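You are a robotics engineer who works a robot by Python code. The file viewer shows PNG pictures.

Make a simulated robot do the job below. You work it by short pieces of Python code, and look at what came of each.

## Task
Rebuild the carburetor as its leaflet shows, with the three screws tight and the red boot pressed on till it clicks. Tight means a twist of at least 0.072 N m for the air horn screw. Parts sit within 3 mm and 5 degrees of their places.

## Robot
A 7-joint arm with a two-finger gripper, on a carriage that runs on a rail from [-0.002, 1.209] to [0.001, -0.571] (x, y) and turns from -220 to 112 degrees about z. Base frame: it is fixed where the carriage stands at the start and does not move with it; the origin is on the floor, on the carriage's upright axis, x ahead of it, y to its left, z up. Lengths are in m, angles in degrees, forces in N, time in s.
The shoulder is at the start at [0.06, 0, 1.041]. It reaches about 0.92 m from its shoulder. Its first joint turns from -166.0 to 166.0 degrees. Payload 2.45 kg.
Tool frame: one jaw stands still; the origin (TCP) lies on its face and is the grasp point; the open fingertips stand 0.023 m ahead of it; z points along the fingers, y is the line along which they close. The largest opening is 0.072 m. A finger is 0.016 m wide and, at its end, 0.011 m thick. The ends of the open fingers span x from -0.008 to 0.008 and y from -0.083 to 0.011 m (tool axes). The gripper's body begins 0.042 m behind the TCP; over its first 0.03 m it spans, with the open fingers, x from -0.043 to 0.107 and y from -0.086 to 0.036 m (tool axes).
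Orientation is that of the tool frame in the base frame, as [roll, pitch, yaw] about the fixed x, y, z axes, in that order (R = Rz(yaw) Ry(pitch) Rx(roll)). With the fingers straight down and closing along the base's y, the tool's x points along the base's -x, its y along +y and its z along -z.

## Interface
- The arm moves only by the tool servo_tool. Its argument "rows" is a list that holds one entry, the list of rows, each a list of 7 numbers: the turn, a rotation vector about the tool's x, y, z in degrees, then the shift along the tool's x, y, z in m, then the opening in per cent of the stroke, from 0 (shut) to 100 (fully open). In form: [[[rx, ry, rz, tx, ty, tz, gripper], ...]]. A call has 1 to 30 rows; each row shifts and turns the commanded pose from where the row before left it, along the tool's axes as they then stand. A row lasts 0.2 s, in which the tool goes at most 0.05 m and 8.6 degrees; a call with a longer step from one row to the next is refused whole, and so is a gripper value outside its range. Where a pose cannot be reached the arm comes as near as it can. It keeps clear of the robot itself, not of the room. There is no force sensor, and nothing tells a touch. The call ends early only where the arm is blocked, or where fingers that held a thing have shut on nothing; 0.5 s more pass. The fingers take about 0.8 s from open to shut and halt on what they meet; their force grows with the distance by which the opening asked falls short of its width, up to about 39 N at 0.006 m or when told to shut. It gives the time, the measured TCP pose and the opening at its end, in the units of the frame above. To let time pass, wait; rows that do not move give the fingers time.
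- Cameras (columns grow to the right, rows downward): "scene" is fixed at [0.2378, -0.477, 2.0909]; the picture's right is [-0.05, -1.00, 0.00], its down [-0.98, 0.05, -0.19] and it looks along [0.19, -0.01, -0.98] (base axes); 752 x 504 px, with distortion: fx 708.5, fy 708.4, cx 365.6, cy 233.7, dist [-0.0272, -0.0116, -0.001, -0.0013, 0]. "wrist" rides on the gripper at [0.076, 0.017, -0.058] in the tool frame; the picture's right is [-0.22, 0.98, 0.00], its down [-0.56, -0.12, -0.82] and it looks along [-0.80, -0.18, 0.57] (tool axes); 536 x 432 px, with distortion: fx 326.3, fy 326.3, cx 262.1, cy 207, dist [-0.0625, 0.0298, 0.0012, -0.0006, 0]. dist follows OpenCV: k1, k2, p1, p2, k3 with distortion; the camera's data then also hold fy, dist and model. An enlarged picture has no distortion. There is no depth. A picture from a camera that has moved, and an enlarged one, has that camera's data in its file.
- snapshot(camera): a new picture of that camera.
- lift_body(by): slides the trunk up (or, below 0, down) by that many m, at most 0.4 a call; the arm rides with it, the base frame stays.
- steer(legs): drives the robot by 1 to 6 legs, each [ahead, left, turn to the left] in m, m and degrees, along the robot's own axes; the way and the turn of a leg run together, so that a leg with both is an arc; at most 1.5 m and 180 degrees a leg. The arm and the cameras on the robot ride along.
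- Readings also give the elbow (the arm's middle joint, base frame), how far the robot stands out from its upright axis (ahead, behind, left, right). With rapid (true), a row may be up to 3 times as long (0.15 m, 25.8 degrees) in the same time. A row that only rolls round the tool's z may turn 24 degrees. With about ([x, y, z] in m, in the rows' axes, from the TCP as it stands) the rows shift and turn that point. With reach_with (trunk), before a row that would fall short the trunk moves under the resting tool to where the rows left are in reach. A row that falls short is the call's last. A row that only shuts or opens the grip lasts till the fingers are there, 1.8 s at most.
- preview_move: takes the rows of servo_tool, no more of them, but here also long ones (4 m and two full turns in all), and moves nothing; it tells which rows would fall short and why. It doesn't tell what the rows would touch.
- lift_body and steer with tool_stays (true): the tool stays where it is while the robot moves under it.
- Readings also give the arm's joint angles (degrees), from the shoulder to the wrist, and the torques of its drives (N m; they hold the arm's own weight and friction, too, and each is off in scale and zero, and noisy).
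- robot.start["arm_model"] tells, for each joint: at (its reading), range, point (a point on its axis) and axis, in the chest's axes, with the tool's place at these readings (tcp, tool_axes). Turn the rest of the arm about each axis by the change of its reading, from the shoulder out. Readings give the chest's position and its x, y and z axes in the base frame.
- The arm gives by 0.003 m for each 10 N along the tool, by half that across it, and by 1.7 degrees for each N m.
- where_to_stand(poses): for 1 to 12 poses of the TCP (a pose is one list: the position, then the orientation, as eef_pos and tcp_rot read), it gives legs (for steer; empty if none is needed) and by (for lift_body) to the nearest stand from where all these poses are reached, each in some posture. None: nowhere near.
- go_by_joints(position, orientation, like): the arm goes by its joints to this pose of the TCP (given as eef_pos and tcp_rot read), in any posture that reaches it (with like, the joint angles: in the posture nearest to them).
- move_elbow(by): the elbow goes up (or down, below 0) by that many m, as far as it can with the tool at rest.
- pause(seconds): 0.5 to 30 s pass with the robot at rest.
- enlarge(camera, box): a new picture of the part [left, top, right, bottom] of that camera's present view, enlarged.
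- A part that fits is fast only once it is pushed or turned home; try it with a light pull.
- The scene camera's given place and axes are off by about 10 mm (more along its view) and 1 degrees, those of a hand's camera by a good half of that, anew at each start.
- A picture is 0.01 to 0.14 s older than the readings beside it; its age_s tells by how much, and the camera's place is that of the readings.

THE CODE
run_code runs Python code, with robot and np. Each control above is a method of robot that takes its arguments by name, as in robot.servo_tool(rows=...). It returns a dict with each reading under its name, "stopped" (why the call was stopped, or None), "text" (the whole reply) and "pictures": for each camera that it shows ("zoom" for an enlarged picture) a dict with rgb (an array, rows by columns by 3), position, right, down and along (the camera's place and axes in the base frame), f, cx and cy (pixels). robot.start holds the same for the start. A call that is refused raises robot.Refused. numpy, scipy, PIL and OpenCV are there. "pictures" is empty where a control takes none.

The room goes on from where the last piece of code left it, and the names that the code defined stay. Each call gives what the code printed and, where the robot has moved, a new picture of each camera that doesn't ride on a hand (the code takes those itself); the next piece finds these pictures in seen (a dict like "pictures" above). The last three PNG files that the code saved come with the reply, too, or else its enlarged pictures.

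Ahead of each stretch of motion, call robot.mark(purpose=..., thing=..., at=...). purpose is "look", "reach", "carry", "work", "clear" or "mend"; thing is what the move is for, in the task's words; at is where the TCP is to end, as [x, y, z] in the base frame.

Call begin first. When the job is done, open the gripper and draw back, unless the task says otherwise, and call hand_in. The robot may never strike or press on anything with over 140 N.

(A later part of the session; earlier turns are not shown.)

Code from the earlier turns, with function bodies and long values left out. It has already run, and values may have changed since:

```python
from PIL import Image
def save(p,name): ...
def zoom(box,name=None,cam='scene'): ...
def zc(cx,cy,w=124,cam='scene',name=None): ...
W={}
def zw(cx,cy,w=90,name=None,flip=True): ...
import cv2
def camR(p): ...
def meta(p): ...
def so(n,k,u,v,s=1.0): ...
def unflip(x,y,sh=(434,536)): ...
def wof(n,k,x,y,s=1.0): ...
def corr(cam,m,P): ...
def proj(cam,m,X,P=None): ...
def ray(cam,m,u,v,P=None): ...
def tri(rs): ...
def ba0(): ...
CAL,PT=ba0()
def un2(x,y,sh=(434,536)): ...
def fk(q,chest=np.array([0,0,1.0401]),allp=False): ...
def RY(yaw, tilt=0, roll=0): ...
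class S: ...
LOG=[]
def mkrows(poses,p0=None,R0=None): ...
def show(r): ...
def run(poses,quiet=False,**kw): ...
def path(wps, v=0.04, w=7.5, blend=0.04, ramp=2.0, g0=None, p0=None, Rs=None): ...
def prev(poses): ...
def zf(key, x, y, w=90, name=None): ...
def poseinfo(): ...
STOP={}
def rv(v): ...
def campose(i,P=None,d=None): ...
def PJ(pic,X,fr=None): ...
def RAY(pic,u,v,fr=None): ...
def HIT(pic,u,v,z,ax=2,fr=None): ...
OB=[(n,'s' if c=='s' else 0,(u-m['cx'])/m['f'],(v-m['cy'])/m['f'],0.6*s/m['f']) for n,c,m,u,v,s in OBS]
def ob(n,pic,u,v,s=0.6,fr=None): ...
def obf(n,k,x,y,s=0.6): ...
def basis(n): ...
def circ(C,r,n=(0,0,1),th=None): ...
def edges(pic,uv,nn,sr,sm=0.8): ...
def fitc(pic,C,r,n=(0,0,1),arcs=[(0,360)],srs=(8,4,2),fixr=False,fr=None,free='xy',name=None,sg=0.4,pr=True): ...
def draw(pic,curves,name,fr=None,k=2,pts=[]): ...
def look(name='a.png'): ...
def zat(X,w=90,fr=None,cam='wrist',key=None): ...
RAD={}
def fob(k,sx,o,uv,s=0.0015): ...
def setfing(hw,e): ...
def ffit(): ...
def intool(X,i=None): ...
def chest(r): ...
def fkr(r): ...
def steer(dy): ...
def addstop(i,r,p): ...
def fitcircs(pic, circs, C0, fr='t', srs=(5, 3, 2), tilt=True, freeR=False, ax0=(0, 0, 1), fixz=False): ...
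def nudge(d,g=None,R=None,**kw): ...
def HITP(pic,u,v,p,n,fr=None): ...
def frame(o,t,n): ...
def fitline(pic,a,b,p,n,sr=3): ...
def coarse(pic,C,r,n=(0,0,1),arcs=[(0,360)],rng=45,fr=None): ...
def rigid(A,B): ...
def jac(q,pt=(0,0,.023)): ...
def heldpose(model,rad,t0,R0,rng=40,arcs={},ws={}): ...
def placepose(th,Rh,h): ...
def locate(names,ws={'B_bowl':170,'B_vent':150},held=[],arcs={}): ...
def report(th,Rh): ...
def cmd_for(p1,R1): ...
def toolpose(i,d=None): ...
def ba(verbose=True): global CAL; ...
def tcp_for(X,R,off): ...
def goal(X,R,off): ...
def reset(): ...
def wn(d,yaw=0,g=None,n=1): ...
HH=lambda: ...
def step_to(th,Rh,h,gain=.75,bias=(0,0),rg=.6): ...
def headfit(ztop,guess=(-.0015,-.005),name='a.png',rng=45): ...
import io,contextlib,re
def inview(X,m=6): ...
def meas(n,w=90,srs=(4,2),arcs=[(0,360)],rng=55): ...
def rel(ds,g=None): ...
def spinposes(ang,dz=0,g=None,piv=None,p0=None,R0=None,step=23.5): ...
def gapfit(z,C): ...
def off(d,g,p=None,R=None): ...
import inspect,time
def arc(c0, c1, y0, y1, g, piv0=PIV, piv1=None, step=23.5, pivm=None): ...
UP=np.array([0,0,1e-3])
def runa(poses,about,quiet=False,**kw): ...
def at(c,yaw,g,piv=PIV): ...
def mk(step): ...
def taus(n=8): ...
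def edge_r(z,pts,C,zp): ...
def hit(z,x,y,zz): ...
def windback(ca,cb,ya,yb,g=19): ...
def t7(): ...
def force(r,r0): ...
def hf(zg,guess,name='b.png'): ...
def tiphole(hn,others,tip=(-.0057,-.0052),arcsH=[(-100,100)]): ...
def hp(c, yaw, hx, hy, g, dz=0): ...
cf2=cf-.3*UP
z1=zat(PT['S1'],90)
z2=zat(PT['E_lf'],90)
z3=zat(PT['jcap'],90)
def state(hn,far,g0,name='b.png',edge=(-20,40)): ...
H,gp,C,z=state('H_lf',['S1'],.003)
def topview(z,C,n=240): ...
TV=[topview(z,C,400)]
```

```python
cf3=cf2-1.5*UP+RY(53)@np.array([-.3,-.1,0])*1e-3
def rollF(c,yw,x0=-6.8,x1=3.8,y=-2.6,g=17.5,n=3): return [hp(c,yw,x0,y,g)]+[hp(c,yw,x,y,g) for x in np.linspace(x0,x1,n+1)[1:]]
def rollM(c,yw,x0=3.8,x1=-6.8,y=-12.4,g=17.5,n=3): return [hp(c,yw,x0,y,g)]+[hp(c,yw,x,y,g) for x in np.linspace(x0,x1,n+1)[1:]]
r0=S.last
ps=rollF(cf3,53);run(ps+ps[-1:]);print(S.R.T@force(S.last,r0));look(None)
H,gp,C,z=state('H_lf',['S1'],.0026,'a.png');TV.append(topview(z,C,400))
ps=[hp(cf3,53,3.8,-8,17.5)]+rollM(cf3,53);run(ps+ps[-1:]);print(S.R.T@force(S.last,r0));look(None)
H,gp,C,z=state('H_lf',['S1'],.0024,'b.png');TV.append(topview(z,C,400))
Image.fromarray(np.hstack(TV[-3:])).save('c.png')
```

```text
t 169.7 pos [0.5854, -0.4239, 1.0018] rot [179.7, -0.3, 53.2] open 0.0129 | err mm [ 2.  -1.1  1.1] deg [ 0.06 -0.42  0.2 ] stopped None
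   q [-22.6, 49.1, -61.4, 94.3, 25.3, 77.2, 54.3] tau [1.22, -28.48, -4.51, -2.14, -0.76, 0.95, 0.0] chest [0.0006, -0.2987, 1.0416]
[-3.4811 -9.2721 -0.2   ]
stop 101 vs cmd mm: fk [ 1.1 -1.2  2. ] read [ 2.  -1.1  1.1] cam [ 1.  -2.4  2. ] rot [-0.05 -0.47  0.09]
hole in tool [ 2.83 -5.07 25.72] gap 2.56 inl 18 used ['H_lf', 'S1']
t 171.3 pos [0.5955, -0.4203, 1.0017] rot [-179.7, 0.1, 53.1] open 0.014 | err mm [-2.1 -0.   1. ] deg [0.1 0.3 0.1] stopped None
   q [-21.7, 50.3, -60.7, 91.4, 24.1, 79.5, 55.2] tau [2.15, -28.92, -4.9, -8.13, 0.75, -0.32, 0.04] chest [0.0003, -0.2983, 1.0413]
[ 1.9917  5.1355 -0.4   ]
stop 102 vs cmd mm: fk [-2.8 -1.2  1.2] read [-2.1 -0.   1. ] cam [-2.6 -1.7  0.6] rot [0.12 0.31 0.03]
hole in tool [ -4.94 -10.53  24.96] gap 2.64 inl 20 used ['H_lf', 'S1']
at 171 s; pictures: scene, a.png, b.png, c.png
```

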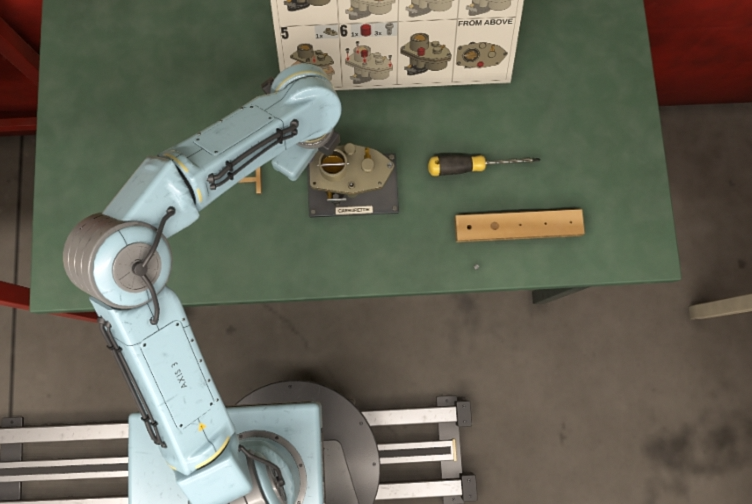

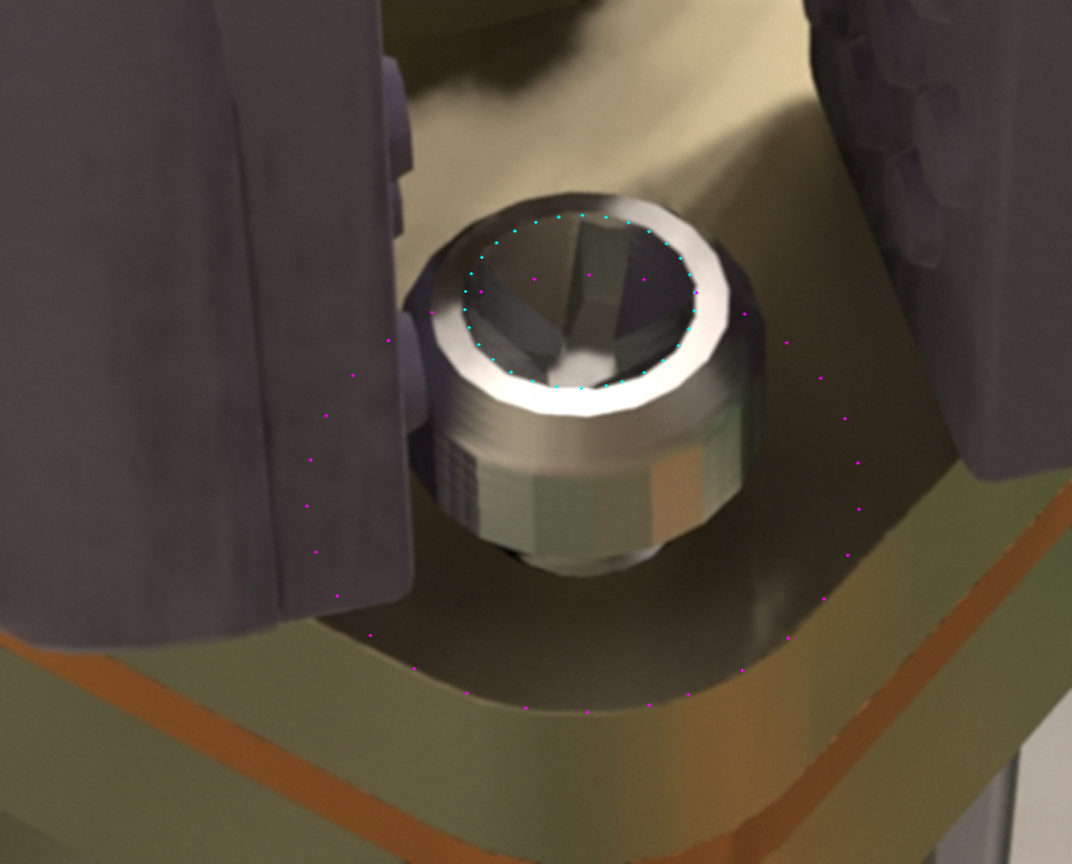

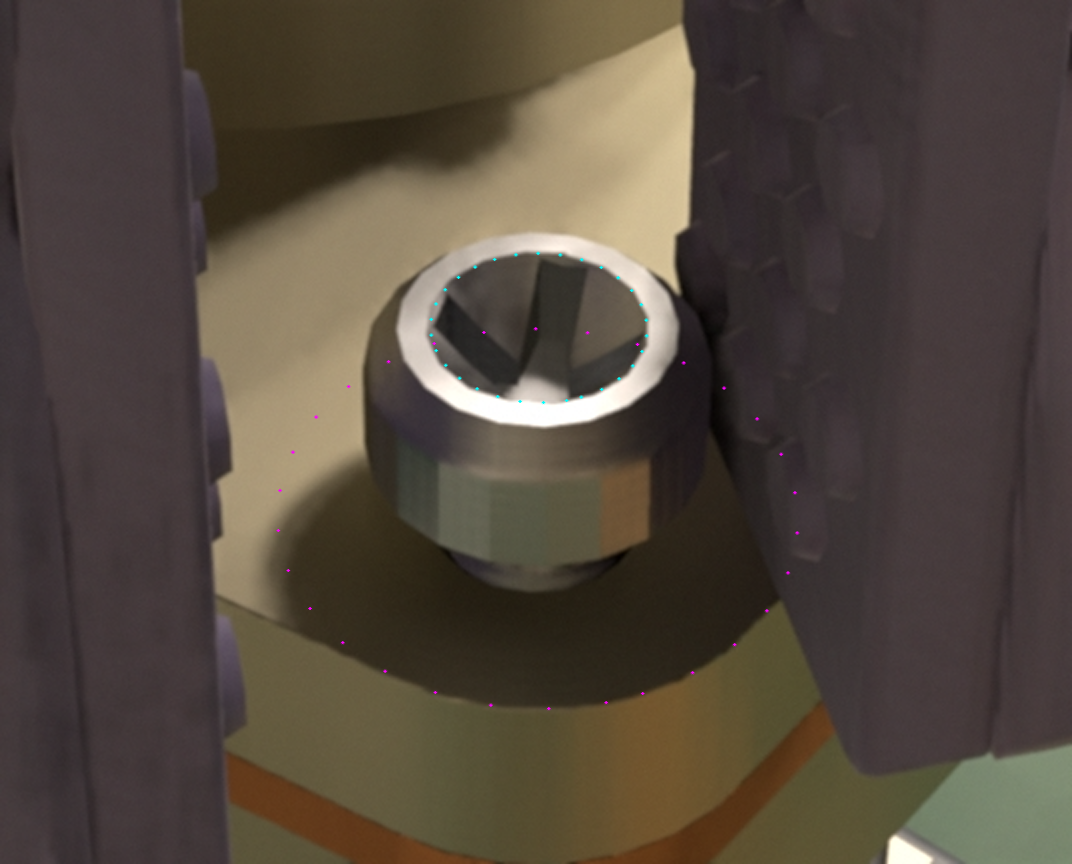

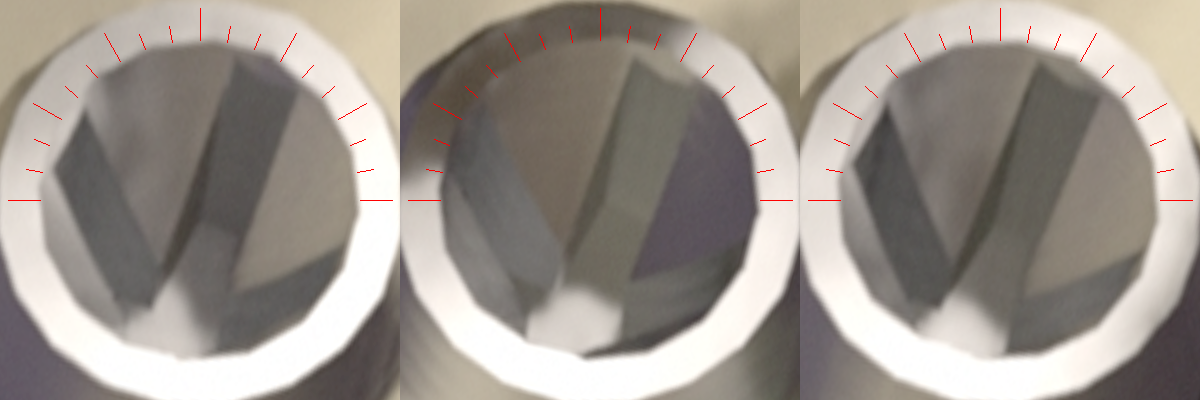

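```python
HC={76:(-1.91,-4.73,21.1),77:(-1.79,-4.75,21.1),80:(-1.13,-4.5,21.1),81:(-1.3,-4.56,21.4),82:(-1.28,-4.52,21.4),84:(-1.,-4.51,21.4),85:(-1.2,-4.51,21.6)}
def facet(z,C):
    th=np.radians(np.arange(-50,22,.25));g=z['rgb'].astype(np.float32);prof=0
    for h in np.linspace(.0022,.0034,6):
        P=C+np.c_[.00447*np.cos(th),.00447*np.sin(th),0*th+h];uv=PJ(z,P,'t').astype(np.float32)
        prof=prof+cv2.remap(g,uv[:,0][None],uv[:,1][None],cv2.INTER_CUBIC)[0]
    d=np.linalg.norm(np.gradient(prof,axis=0),axis=1)**2;f=(d*np.exp(20j*th)).sum()/d.sum()
    return round(np.degrees(np.angle(f))/20%18,2),round(abs(f),2)
ims=[]
for i,c in HC.items():
    z_=W['head%d'%i];c=np.array(c)*1e-3;R=STOP[i]['R0'];yw=np.degrees(np.arctan2(R[1,0],R[0,0]));fa=facet(z_,c)
    print(i,round(yw,1),fa,'world phase',round((fa[0]-yw)%18,2));ims.append(topview(z_,c,300))
Image.fromarray(np.vstack([np.hstack(ims[:4]),np.hstack(ims[4:]+[ims[0]*0])])).save('c.png')
```

```text
76 -64.9 (np.float64(1.14), np.float64(0.8)) world phase 12.0
77 144.8 (np.float64(1.07), np.float64(0.91)) world phase 0.23
80 79.1 (np.float64(16.04), np.float64(0.87)) world phase 8.9
81 56.7 (np.float64(14.03), np.float64(0.83)) world phase 11.31
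82 33.8 (np.float64(13.29), np.float64(0.88)) world phase 15.48
84 -56.2 (np.float64(10.47), np.float64(0.88)) world phase 12.67
85 -87.8 (np.float64(14.34), np.float64(0.77)) world phase 12.19
at 171 s; pictures: c.png
```

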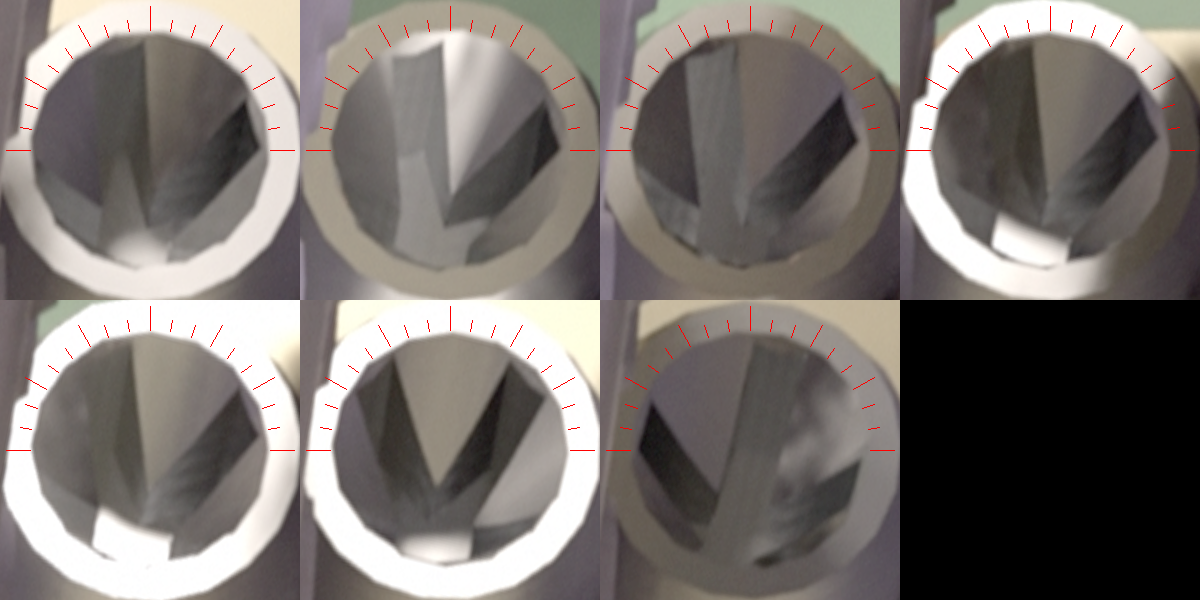

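```python
FR=np.cumsum([14,18,18,18,18,14])/100.
def sweep(c,y0,y1,g,hx=-6.1,hy=-4.7,dz0=0,dz1=0):
    ps=[hp(c,y0+(y1-y0)*f,hx,hy,g,dz0+(dz1-dz0)*f) for f in FR];return ps+ps[-1:]
def stroke(c,ya,yb,g=0,hx=-6.1): return [hp(c,ya,hx,-4.7,g,.2)]+sweep(c,ya,yb,g,hx,dz0=.2)
def back(c,ya,yb,g=15.5,hx=-6.1): return [hp(c,yb,hx,-4.7,g)]+sweep(c,yb,ya,g,hx,dz1=.2)
cf4=cf3+.3*UP
ps=[hp(cf4,56,-6.1,-7.5,17.5),hp(cf4,63,-6.1,-5.2,17.5),hp(cf4,78,-6.1,-5.2,17.5),hp(cf4,92,-6.1,-5.2,17.5),hp(cf4,98,-6.1,-4.7,17.5,.2),hp(cf4,98,-6.1,-4.7,17.5,.2)]
run(ps+[hp(cf4,98,-6.1,-4.7,0,.2)]);look('a.png');H,gp,C,z=state('H_lf',['H_ln'],.0027,None,edge=(-2,14));TV.append(topview(z,C,400));print(facet(z,C))
run(stroke(cf4,98,2)[1:]);look(None);H,gp,C,z=state('H_lf',['S1','H_dow'],.0025,'b.png',edge=(-55,-10));TV.append(topview(z,C,400));print(facet(z,C))
Image.fromarray(np.hstack(TV[-3:])).save('c.png')
```

```text
t 173.4 pos [0.588, -0.4127, 1.0017] rot [180.0, -0.1, 98.0] open 0.0079 | err mm [-0.4 -0.4  0.5] deg [ 0.1   0.01 -0.  ] stopped None
   q [-17.7, 43.3, -48.7, 93.8, 17.1, 70.7, 20.7] tau [1.59, -29.09, -3.86, -6.54, 0.28, 0.01, 0.01] chest [0.0006, -0.2985, 1.041]
stop 103 vs cmd mm: fk [-1.  -0.5  1. ] read [-0.4 -0.4  0.5] cam [-0.4 -1.2  1. ] rot [ 0.13 -0.   -0.07]
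hole in tool [-6.37 -4.74 25.25] gap 2.56 inl 5 used ['H_lf', 'H_ln']
(np.float64(0.78), np.float64(0.9))
t 175.0 pos [0.5889, -0.4215, 1.0017] rot [-179.8, 0.1, 1.7] open 0.0076 | err mm [-0.9 -0.2  0.7] deg [ 0.2   0.11 -0.3 ] stopped None
   q [-26.7, 58.8, -75.3, 92.9, 31.8, 90.5, 93.7] tau [1.71, -29.72, -6.34, -4.11, 0.19, 0.11, -0.02] chest [0.0019, -0.298, 1.0418]
stop 104 vs cmd mm: fk [ 1.  -0.8  1.7] read [-0.9 -0.2  0.7] cam [-1.2 -0.5  0.3] rot [ 0.06  0.04 -0.25]
hole in tool [-6.63 -4.74 25.53] gap 2.51 inl 11 used ['H_lf']
(np.float64(17.98), np.float64(0.93))
at 175 s; pictures: scene, a.png, b.png, c.png
```

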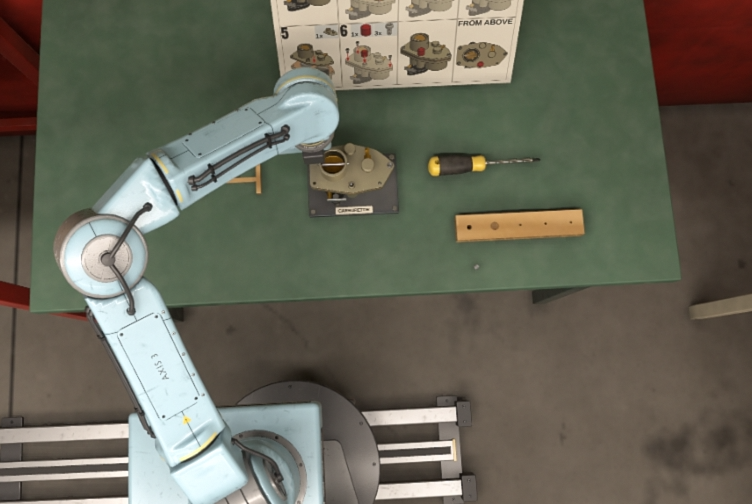

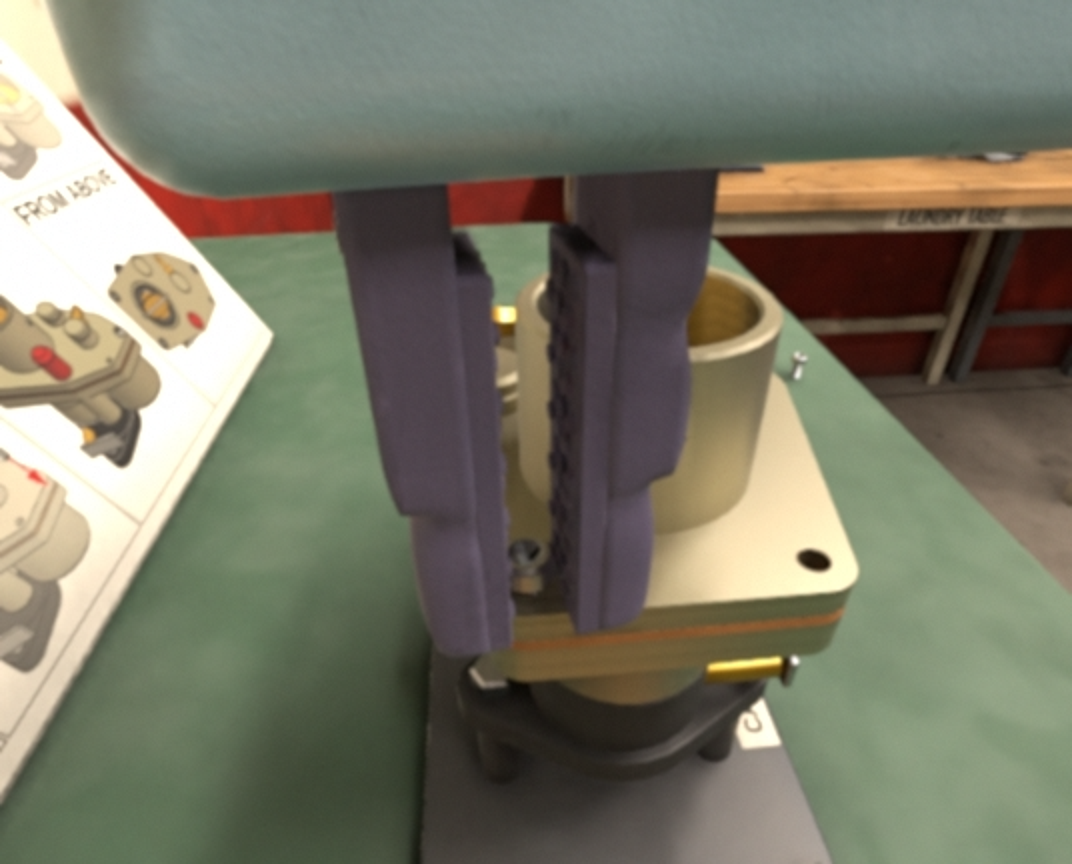

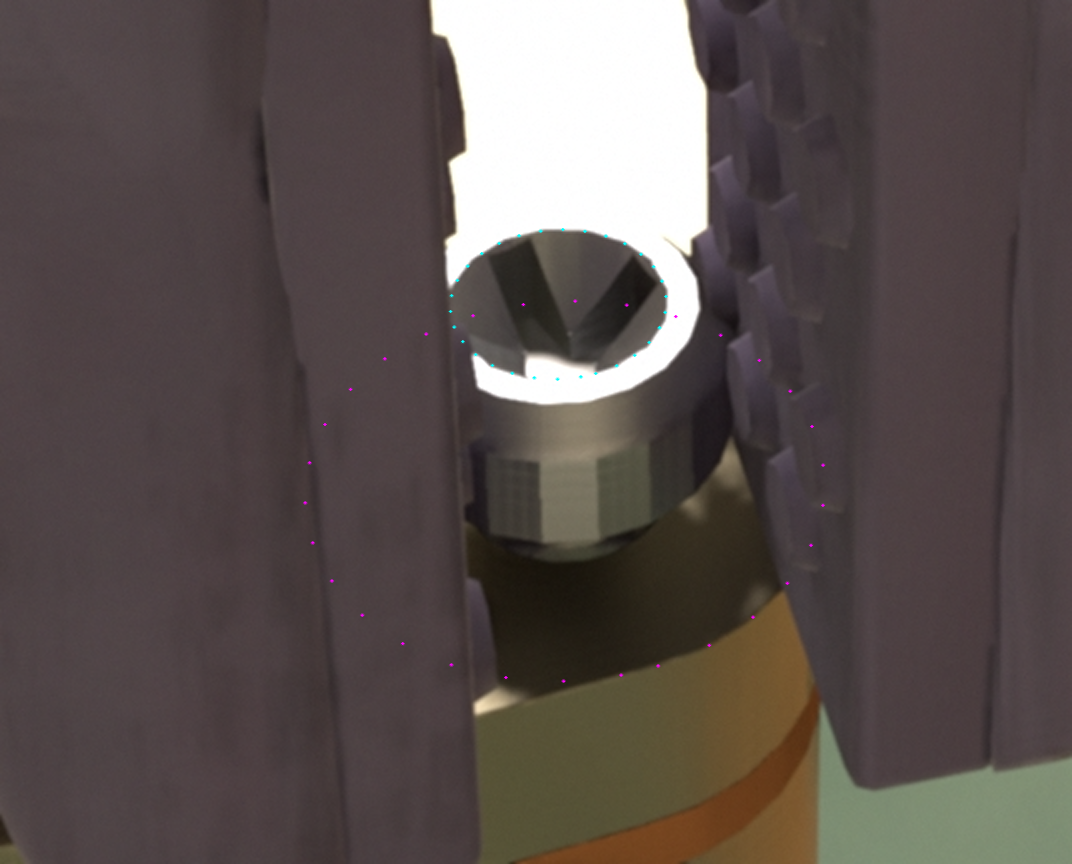

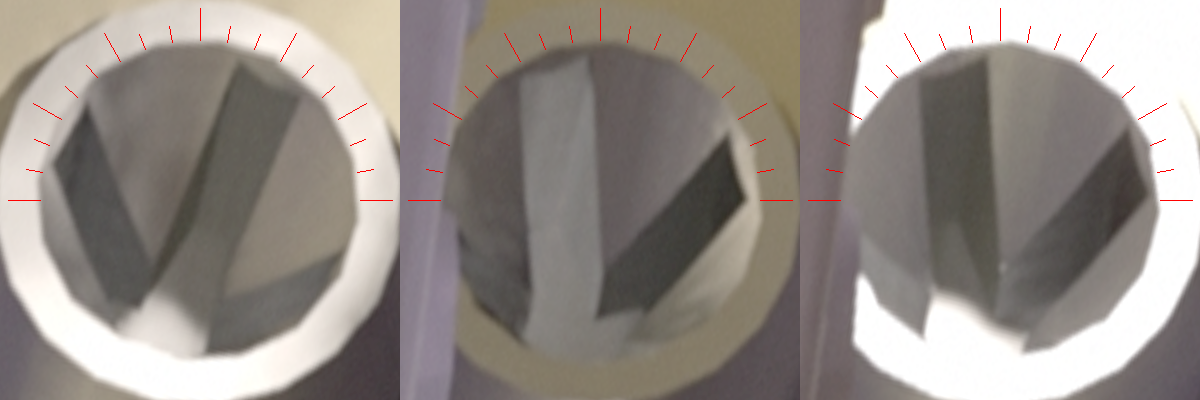

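```python
turned2=89+96
c=cf4+.6*UP;ps=[]
for k in range(6): ps+=back(c,100,2)+stroke(c,100,2)
for i in range(0,len(ps),16): run(ps[i:i+16],quiet=True);print(S.last['time'],S.last['opening'],S.last['joint torques'])
turned2+=6*98
look(None);H,gp,C,z=state('H_lf',[],.0012,'b.png',edge=(-55,-10))
```

```text
178.9 0.0076 [1.9, -29.9, -5.63, -3.81, -0.03, 0.15, -0.03]
183.0 0.0083 [0.56, -31.01, -5.23, -4.46, 0.55, 0.58, 0.04]
187.0 0.0077 [1.27, -29.82, -5.94, -3.68, 0.21, 0.19, -0.02]
191.7 0.0077 [0.81, -29.35, -5.21, -4.66, 0.37, 0.51, 0.04]
195.8 0.0077 [0.55, -31.39, -5.83, -3.89, 0.13, 0.67, 0.03]
199.7 0.0078 [0.49, -29.54, -5.07, -2.11, -0.29, 0.72, 0.02]
stop 110 vs cmd mm: fk [ 1.9 -0.3  2.1] read [-0. -1.  0.] cam [ 0.  -0.4  1.5] rot [-0.2  -0.32 -0.3 ]
hole in tool [-7.81 -4.74 26.13] gap 1.38 inl 12 used ['H_lf']
at 200 s; pictures: scene, b.png
```

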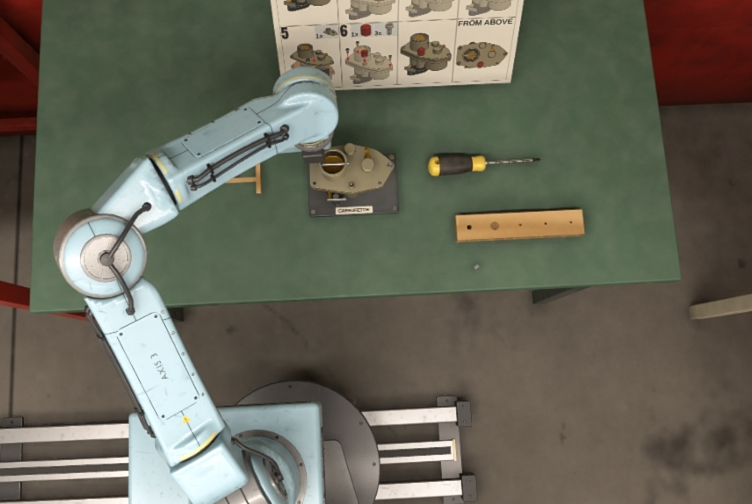

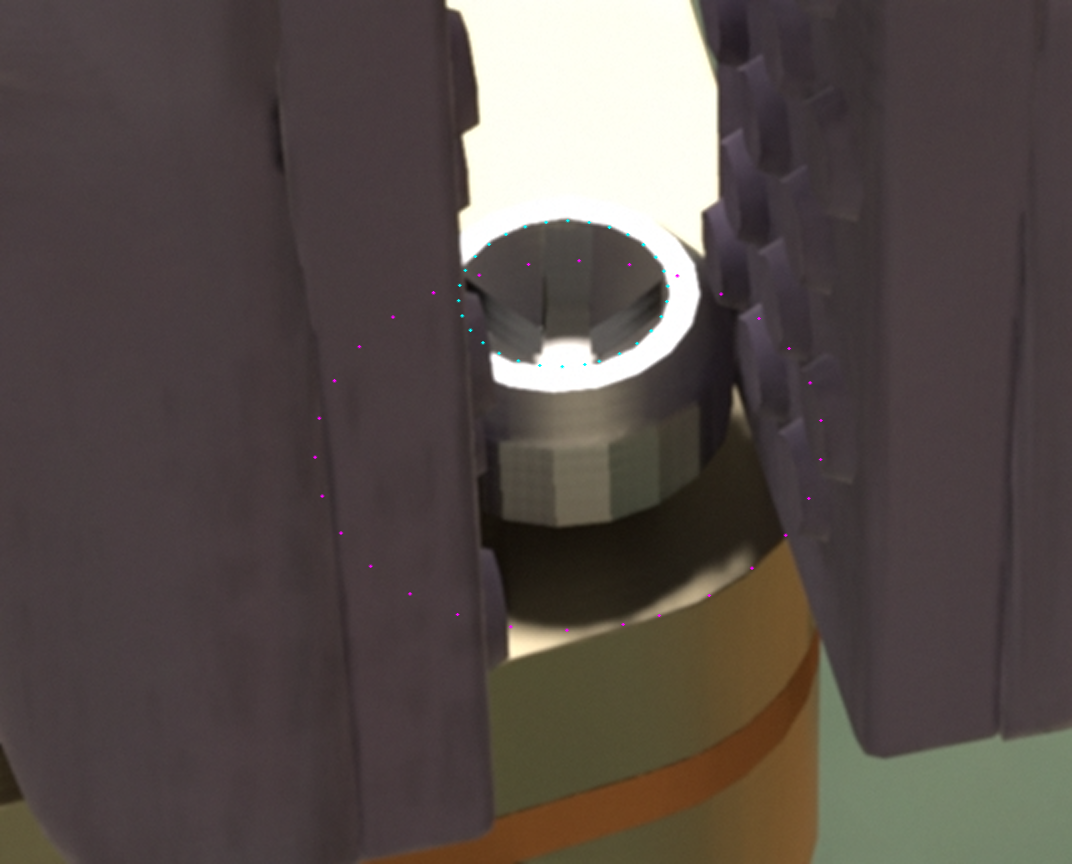

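```python
for k in range(6):
    c=cf4+(.5-.1*k)*UP
    run(back(c,99,3,hx=-5.7)+stroke(c,99,3,hx=-5.7),quiet=True);print(S.last['time'],S.last['opening'],S.last['joint torques'])
turned2+=6*96
look(None);H,gp,C,z=state('H_lf',[],.0002,'b.png',edge=(-55,-10));print(turned2)
```

```text
203.8 0.0075 [0.74, -30.4, -5.65, -3.55, 0.11, 0.66, 0.01]
207.9 0.0075 [0.92, -31.32, -6.35, -4.22, -0.08, 0.57, -0.01]
212.0 0.0075 [0.52, -29.65, -5.62, -3.81, 0.33, 0.55, 0.04]
216.2 0.0075 [0.86, -31.18, -6.28, -5.09, 0.27, 0.5, 0.03]
220.5 0.0075 [0.63, -31.47, -5.83, -4.29, 0.31, 0.63, -0.03]
224.6 0.0075 [1.22, -30.95, -6.33, -6.79, 0.93, 0.09, 0.02]
stop 116 vs cmd mm: fk [-1.  -1.   0.1] read [-0.2 -1.7  0.9] cam [ 0.1 -1.2  0.6] rot [ 0.06  0.16 -0.02]
hole in tool [-5.46 -4.71 24.87] gap 0.14 inl 11 used ['H_lf']
1349
at 225 s; pictures: scene, b.png
```

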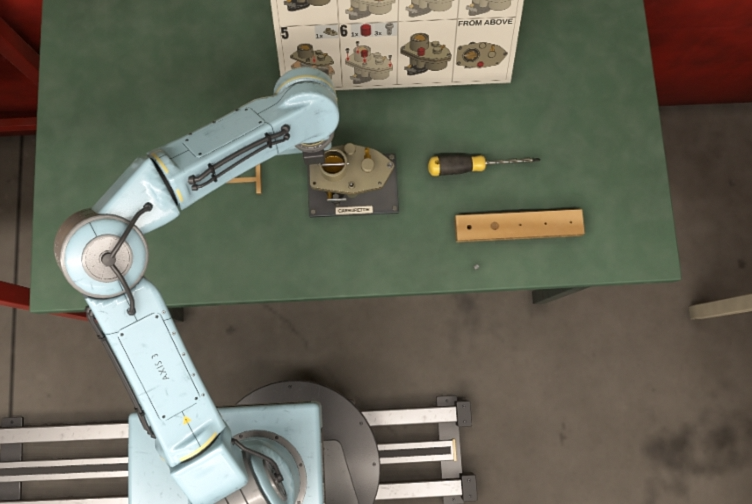

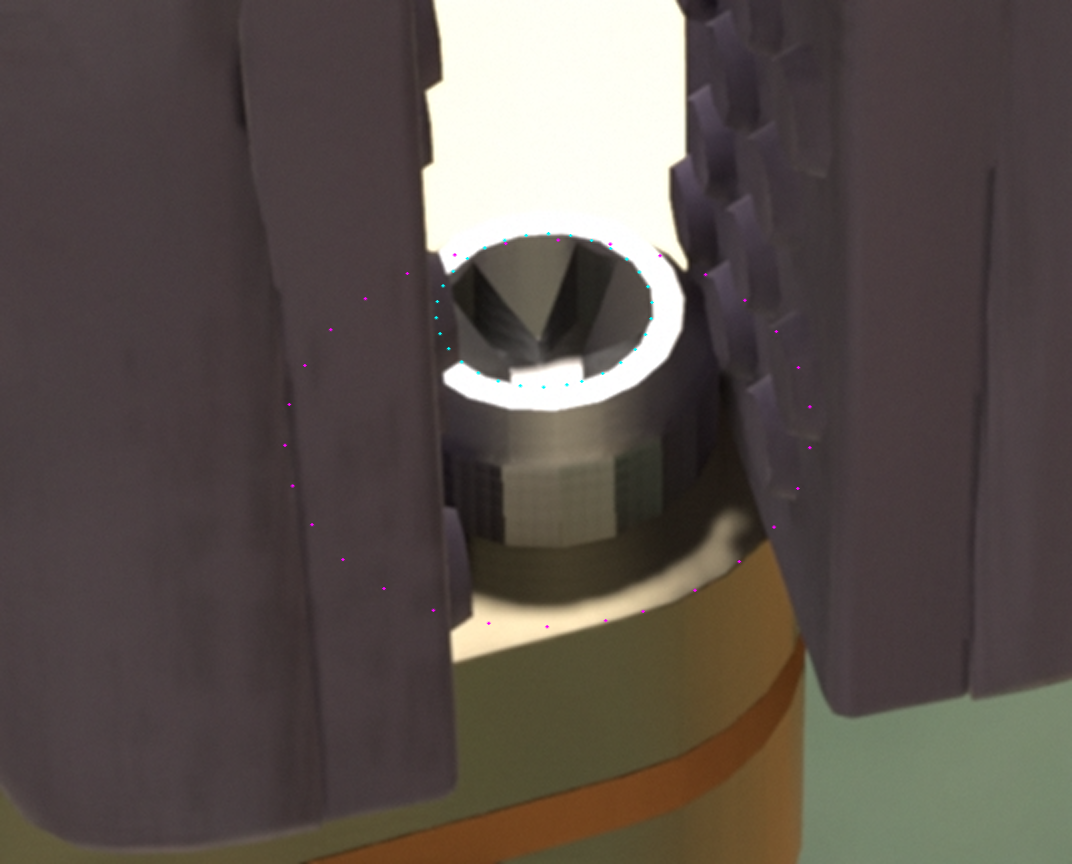

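```python
def snap(hn,far,g0,edge,name=None):
    look(None);H,gp,C,z=state(hn,far,g0,name,edge=edge);TV.append(topview(z,C,400));R=STOP[len(LOG)]['R0'];yw=np.degrees(np.arctan2(R[1,0],R[0,0]));fa=facet(z,C)
    print('yaw',round(yw,1),'facet',fa[0],fa[1],'world phase',round((fa[0]-yw)%18,2));return H,gp,C,z
c=cf4+.3*UP
run(back(c,99,3,hx=-5.7)+stroke(c,99,3,hx=-5.7)[:1],quiet=True);snap('H_lf',['H_ln'],.0001,(-2,14))
run(stroke(c,99,3,hx=-5.7)[1:]);snap('H_lf',[],0,(-55,-10),'b.png');turned2+=96
Image.fromarray(np.hstack(TV[-2:])).save('c.png')
```

```text
stop 117 vs cmd mm: fk [-0.9 -0.6  0.6] read [ 0.1 -0.9  2. ] cam [-1.2 -2.1  0.7] rot [-0.05  0.01  0.05]
hole in tool [-5.85 -4.6  26.1 ] gap 0.31 inl 4 used ['H_lf', 'H_ln']
yaw 99.1 facet 8.18 0.91 world phase 17.13
t 228.8 pos [0.5892, -0.4234, 1.0026] rot [-179.6, -0.1, 2.7] open 0.0073 | err mm [-0.3 -2.2  1.3] deg [ 0.4  -0.08 -0.3 ] stopped None
   q [-26.6, 58.6, -75.1, 93.0, 31.9, 90.4, 92.8] tau [1.6, -29.97, -5.91, -5.23, 0.57, 0.09, 0.03] chest [0.0009, -0.2978, 1.0409]
stop 118 vs cmd mm: fk [ 0.1 -0.7  0.8] read [-0.3 -2.2  1.3] cam [-0.6 -1.2  0.9] rot [ 0.28 -0.11 -0.33]
hole in tool [-5.88 -4.5  25.81] gap -0.11 inl 9 used ['H_lf']
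yaw 2.7 facet 7.29 0.88 world phase 4.62
at 229 s; pictures: scene, b.png, c.png
```

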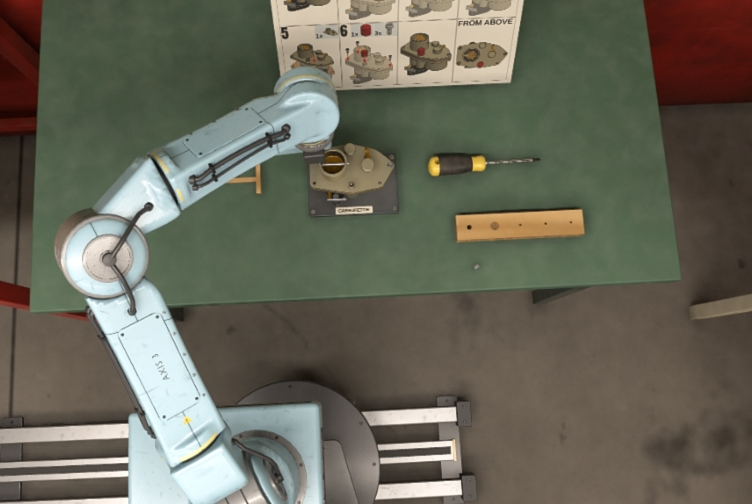

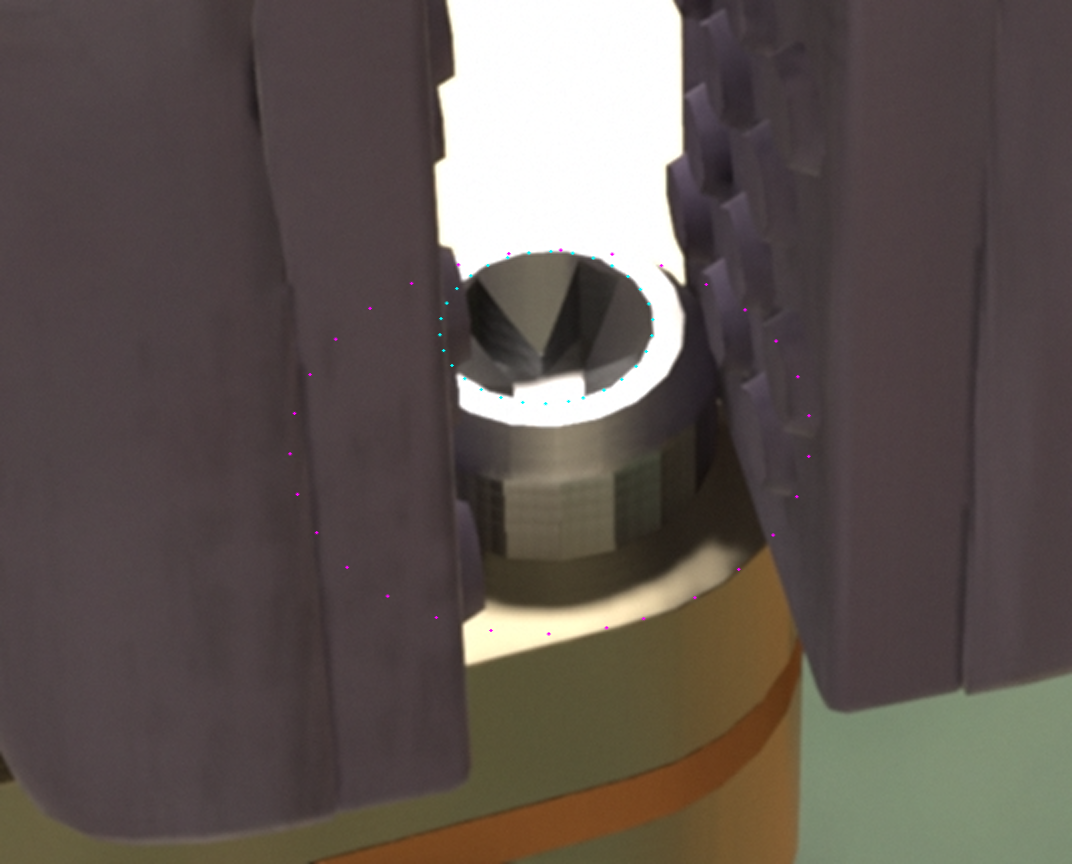

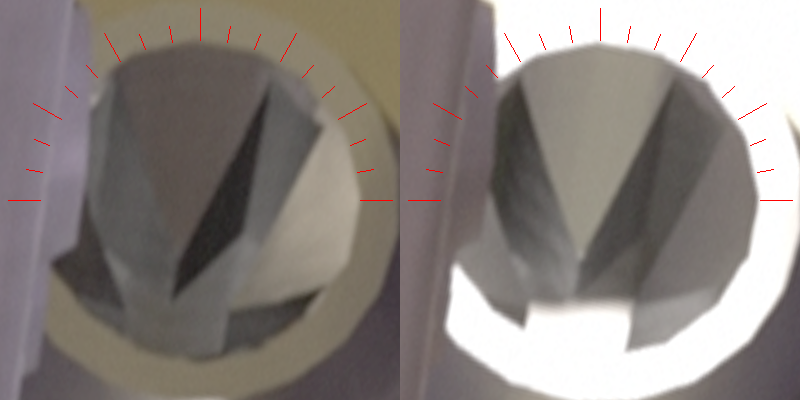

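```python
c=cf4+.0*UP
run(back(c,100,3,hx=-5.7)+stroke(c,100,3,hx=-5.7)[:1],quiet=True);snap('H_lf',['H_ln'],-.0001,(-2,14))
def slow(c,y0,n,d=1.,hx=-5.7,hy=-4.7,g=0):
    out=[]
    for k in range(n):
        r=run([hp(c,y0-d*(k+1),hx,hy,g)],quiet=True);out.append((r['time'],r['tcp_rot'][2],r['joint torques'][6]))
    out=np.array(out);print(out.T,'mean',out[1:,2].mean().round(3),'+-',(out[1:,2].std()/np.sqrt(n-2)).round(3));return out
o1=slow(c+.2*UP,100,10)
run([hp(c,y,-5.7,-4.7,0) for y in [78,61,44,32,32]]);snap('H_lf',['S1'],-.0002,(-35,15),'b.png')
Image.fromarray(np.hstack(TV[-2:])).save('c.png')
```

```text
stop 119 vs cmd mm: fk [ 0.7 -0.5  1.2] read [-1.4 -0.4  0.3] cam [-1.2 -2.6  0.6] rot [0.06 0.15 0.12]
hole in tool [-5.19 -4.8  25.5 ] gap 0.14 inl 6 used ['H_lf', 'H_ln']
yaw 100.1 facet 8.96 0.89 world phase 16.84
[[231.9  232.3  232.7  233.1  233.6  234.2  234.5  235.1  235.6  236.1 ]
 [ 99.3   98.2   97.1   96.1   95.    94.1   92.9   91.9   90.8   90.  ]
 [  0.    -0.01  -0.02  -0.04   0.     0.02  -0.04   0.01  -0.02   0.05]] mean -0.006 +- 0.01
t 237.2 pos [0.5896, -0.421, 1.0011] rot [-179.8, 0.0, 32.2] open 0.0075 | err mm [-1.2 -2.4  0.1] deg [0.17 0.11 0.2 ] stopped None
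   q [-24.7, 53.8, -67.7, 92.7, 28.1, 83.9, 70.2] tau [1.8, -29.17, -5.56, -7.53, 0.98, -0.28, 0.03] chest [0.001, -0.2969, 1.0421]
stop 130 vs cmd mm: fk [-0.2 -0.4  1.7] read [-1.2 -2.4  0.1] cam [-2.  -2.  -0.3] rot [0.14 0.14 0.16]
hole in tool [-6.26 -4.97 26.29] gap -0.13 inl 15 used ['H_lf', 'S1']
yaw 32.2 facet 8.55 0.89 world phase 12.39
at 237 s; pictures: scene, b.png, c.png
```

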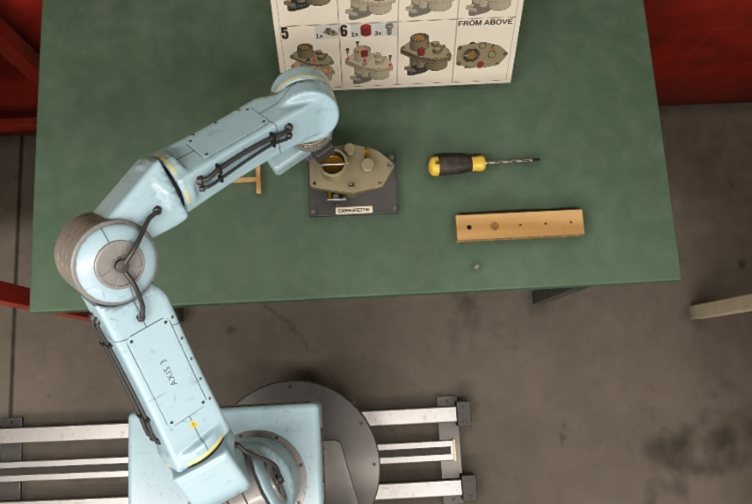

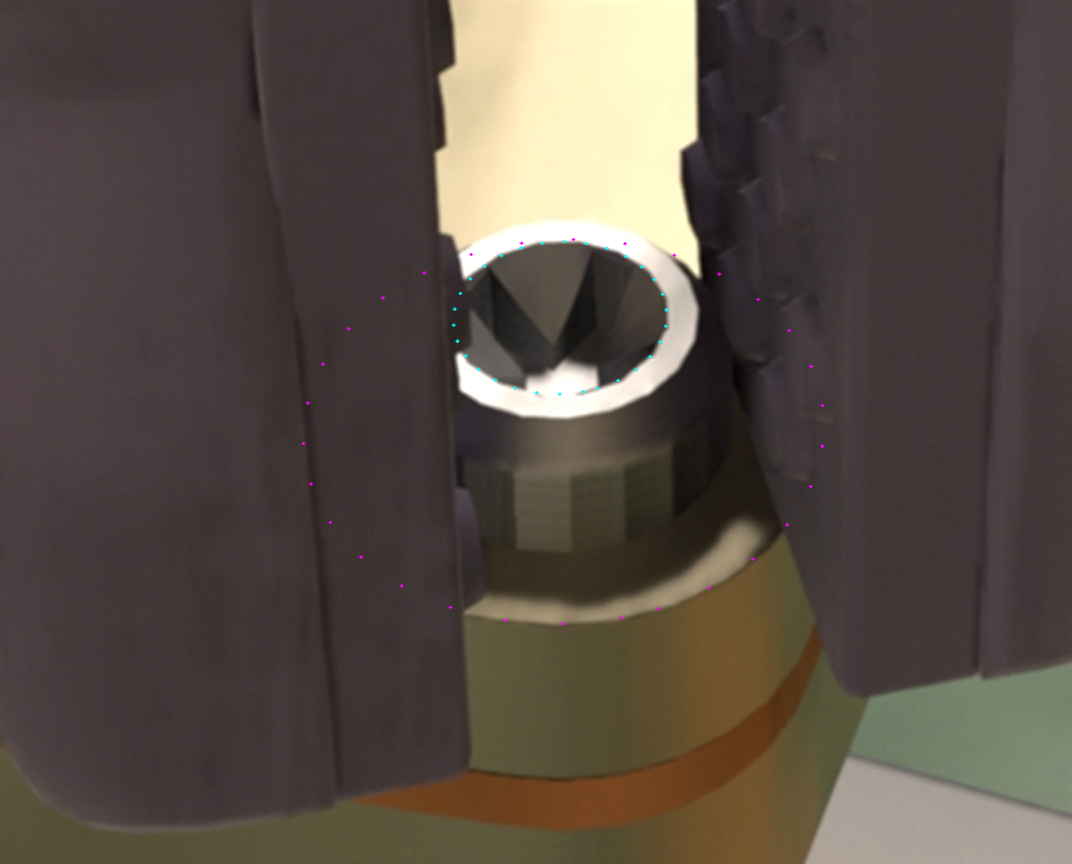

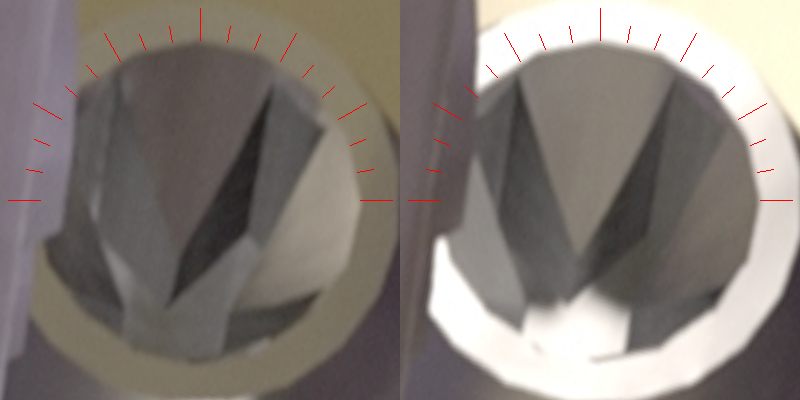

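```python
run([hp(c,y,-5.7,-4.3,0,-.2) for y in [21,10,3,3]]);snap('H_lf',[],-.0003,(-55,-10),'b.png')
Image.fromarray(np.hstack(TV[-2:])).save('c.png')
```

```text
t 238.2 pos [0.5892, -0.4223, 1.0018] rot [-179.9, 0.4, 3.2] open 0.0075 | err mm [-0.3 -1.5  1. ] deg [0.08 0.4  0.2 ] stopped None
   q [-26.5, 58.6, -74.8, 92.6, 31.1, 90.6, 92.9] tau [1.91, -29.76, -5.86, -7.32, 1.16, -0.1, 0.06] chest [0.001, -0.297, 1.042]
stop 131 vs cmd mm: fk [0.4 0.1 2.3] read [-0.3 -1.5  1. ] cam [-0.4 -2.4  1.6] rot [0.06 0.39 0.1 ]
hole in tool [-5.84 -4.82 25.95] gap -0.05 inl 12 used ['H_lf']
yaw 3.1 facet 7.76 0.88 world phase 4.66
at 238 s; pictures: scene, b.png, c.png
```

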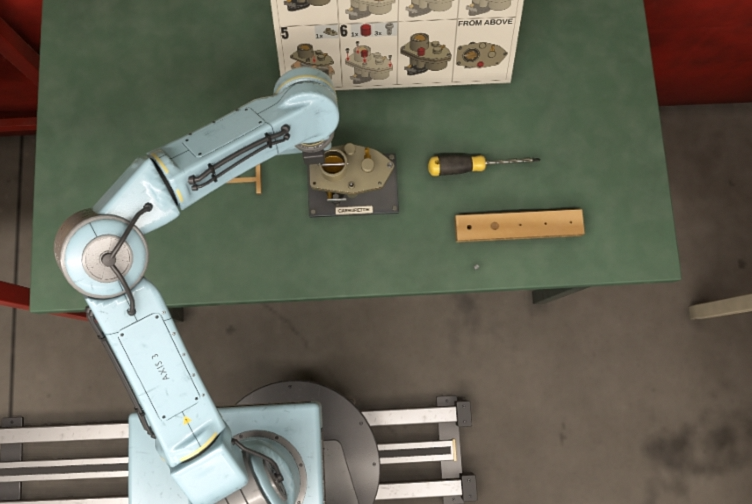

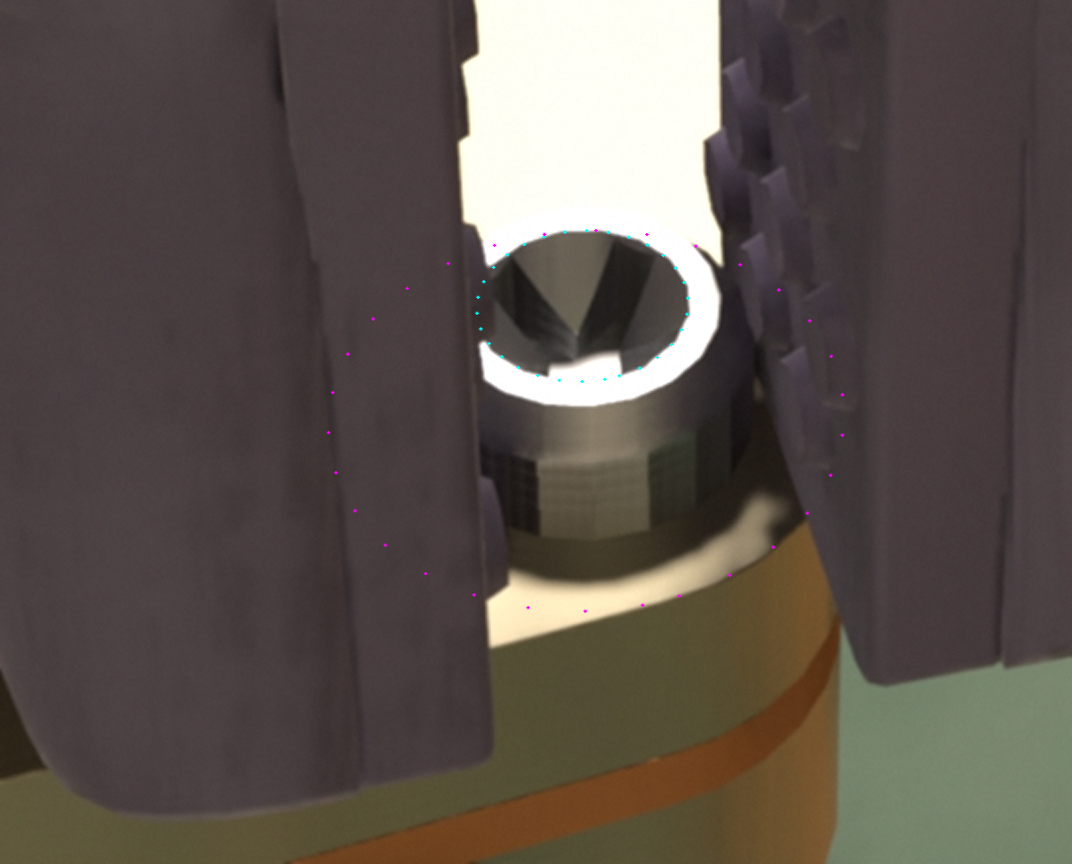

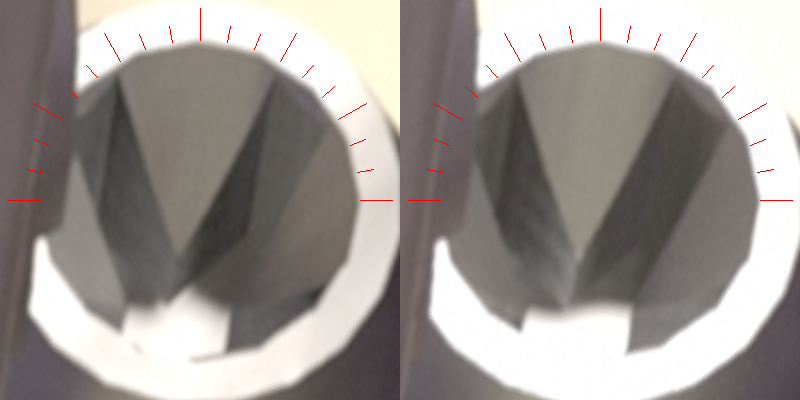

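```python
def side(z,C,n=520):
    # view resampled on the vertical plane x=C.x+4.5 mm
    u=np.linspace(.0065,-.0065,n);v=np.linspace(-.008,.010,int(n*18/13));Y,Z=np.meshgrid(u,v);P=np.c_[0*Y.ravel()+.0045,Y.ravel(),Z.ravel()]+C
    uv=PJ(z,P,'t').astype(np.float32);im=cv2.remap(z['rgb'],uv[:,0].reshape(Y.shape),uv[:,1].reshape(Y.shape),cv2.INTER_CUBIC)
    im=(255*(im/255.)**.6).astype(np.uint8)
    for h in range(0,10):
        y=int((h*1e-3+.008)/.018*len(v));cv2.line(im,(0,y),(30,y),(255,0,0),1);cv2.line(im,(250,y),(258,y),(255,0,0),1)
    return im
ims=[]
for i,zt in [(116,21.2),(118,21.8),(131,21.9)]:
    z_=W['head%d'%i];Hh=intool(PT['H_lf'],i);C_=coarse(z_,np.array([Hh[0],Hh[1],zt*1e-3]),.00283,rng=70,fr='t');C_,_=fitc(z_,C_,.00283,srs=(3,2),fr='t',fixr=True);ims.append(side(z_,C_))
Image.fromarray(np.hstack(ims)).save('a.png')
ims=[side(W['head%d'%i],np.array(HC[i])*1e-3) for i in [76,84,85]]
Image.fromarray(np.hstack(ims)).save('b.png')
```

```text
[-6.03 -4.83 21.2 ] D 5.66 inl 86 / 120 med 0.24
 [-5.88 -4.51 21.8 ] D 5.66 inl 87 / 120 med 0.4
 [-5.82 -4.81 21.9 ] D 5.66 inl 87 / 120 med 0.28
at 238 s; pictures: a.png, b.png
```

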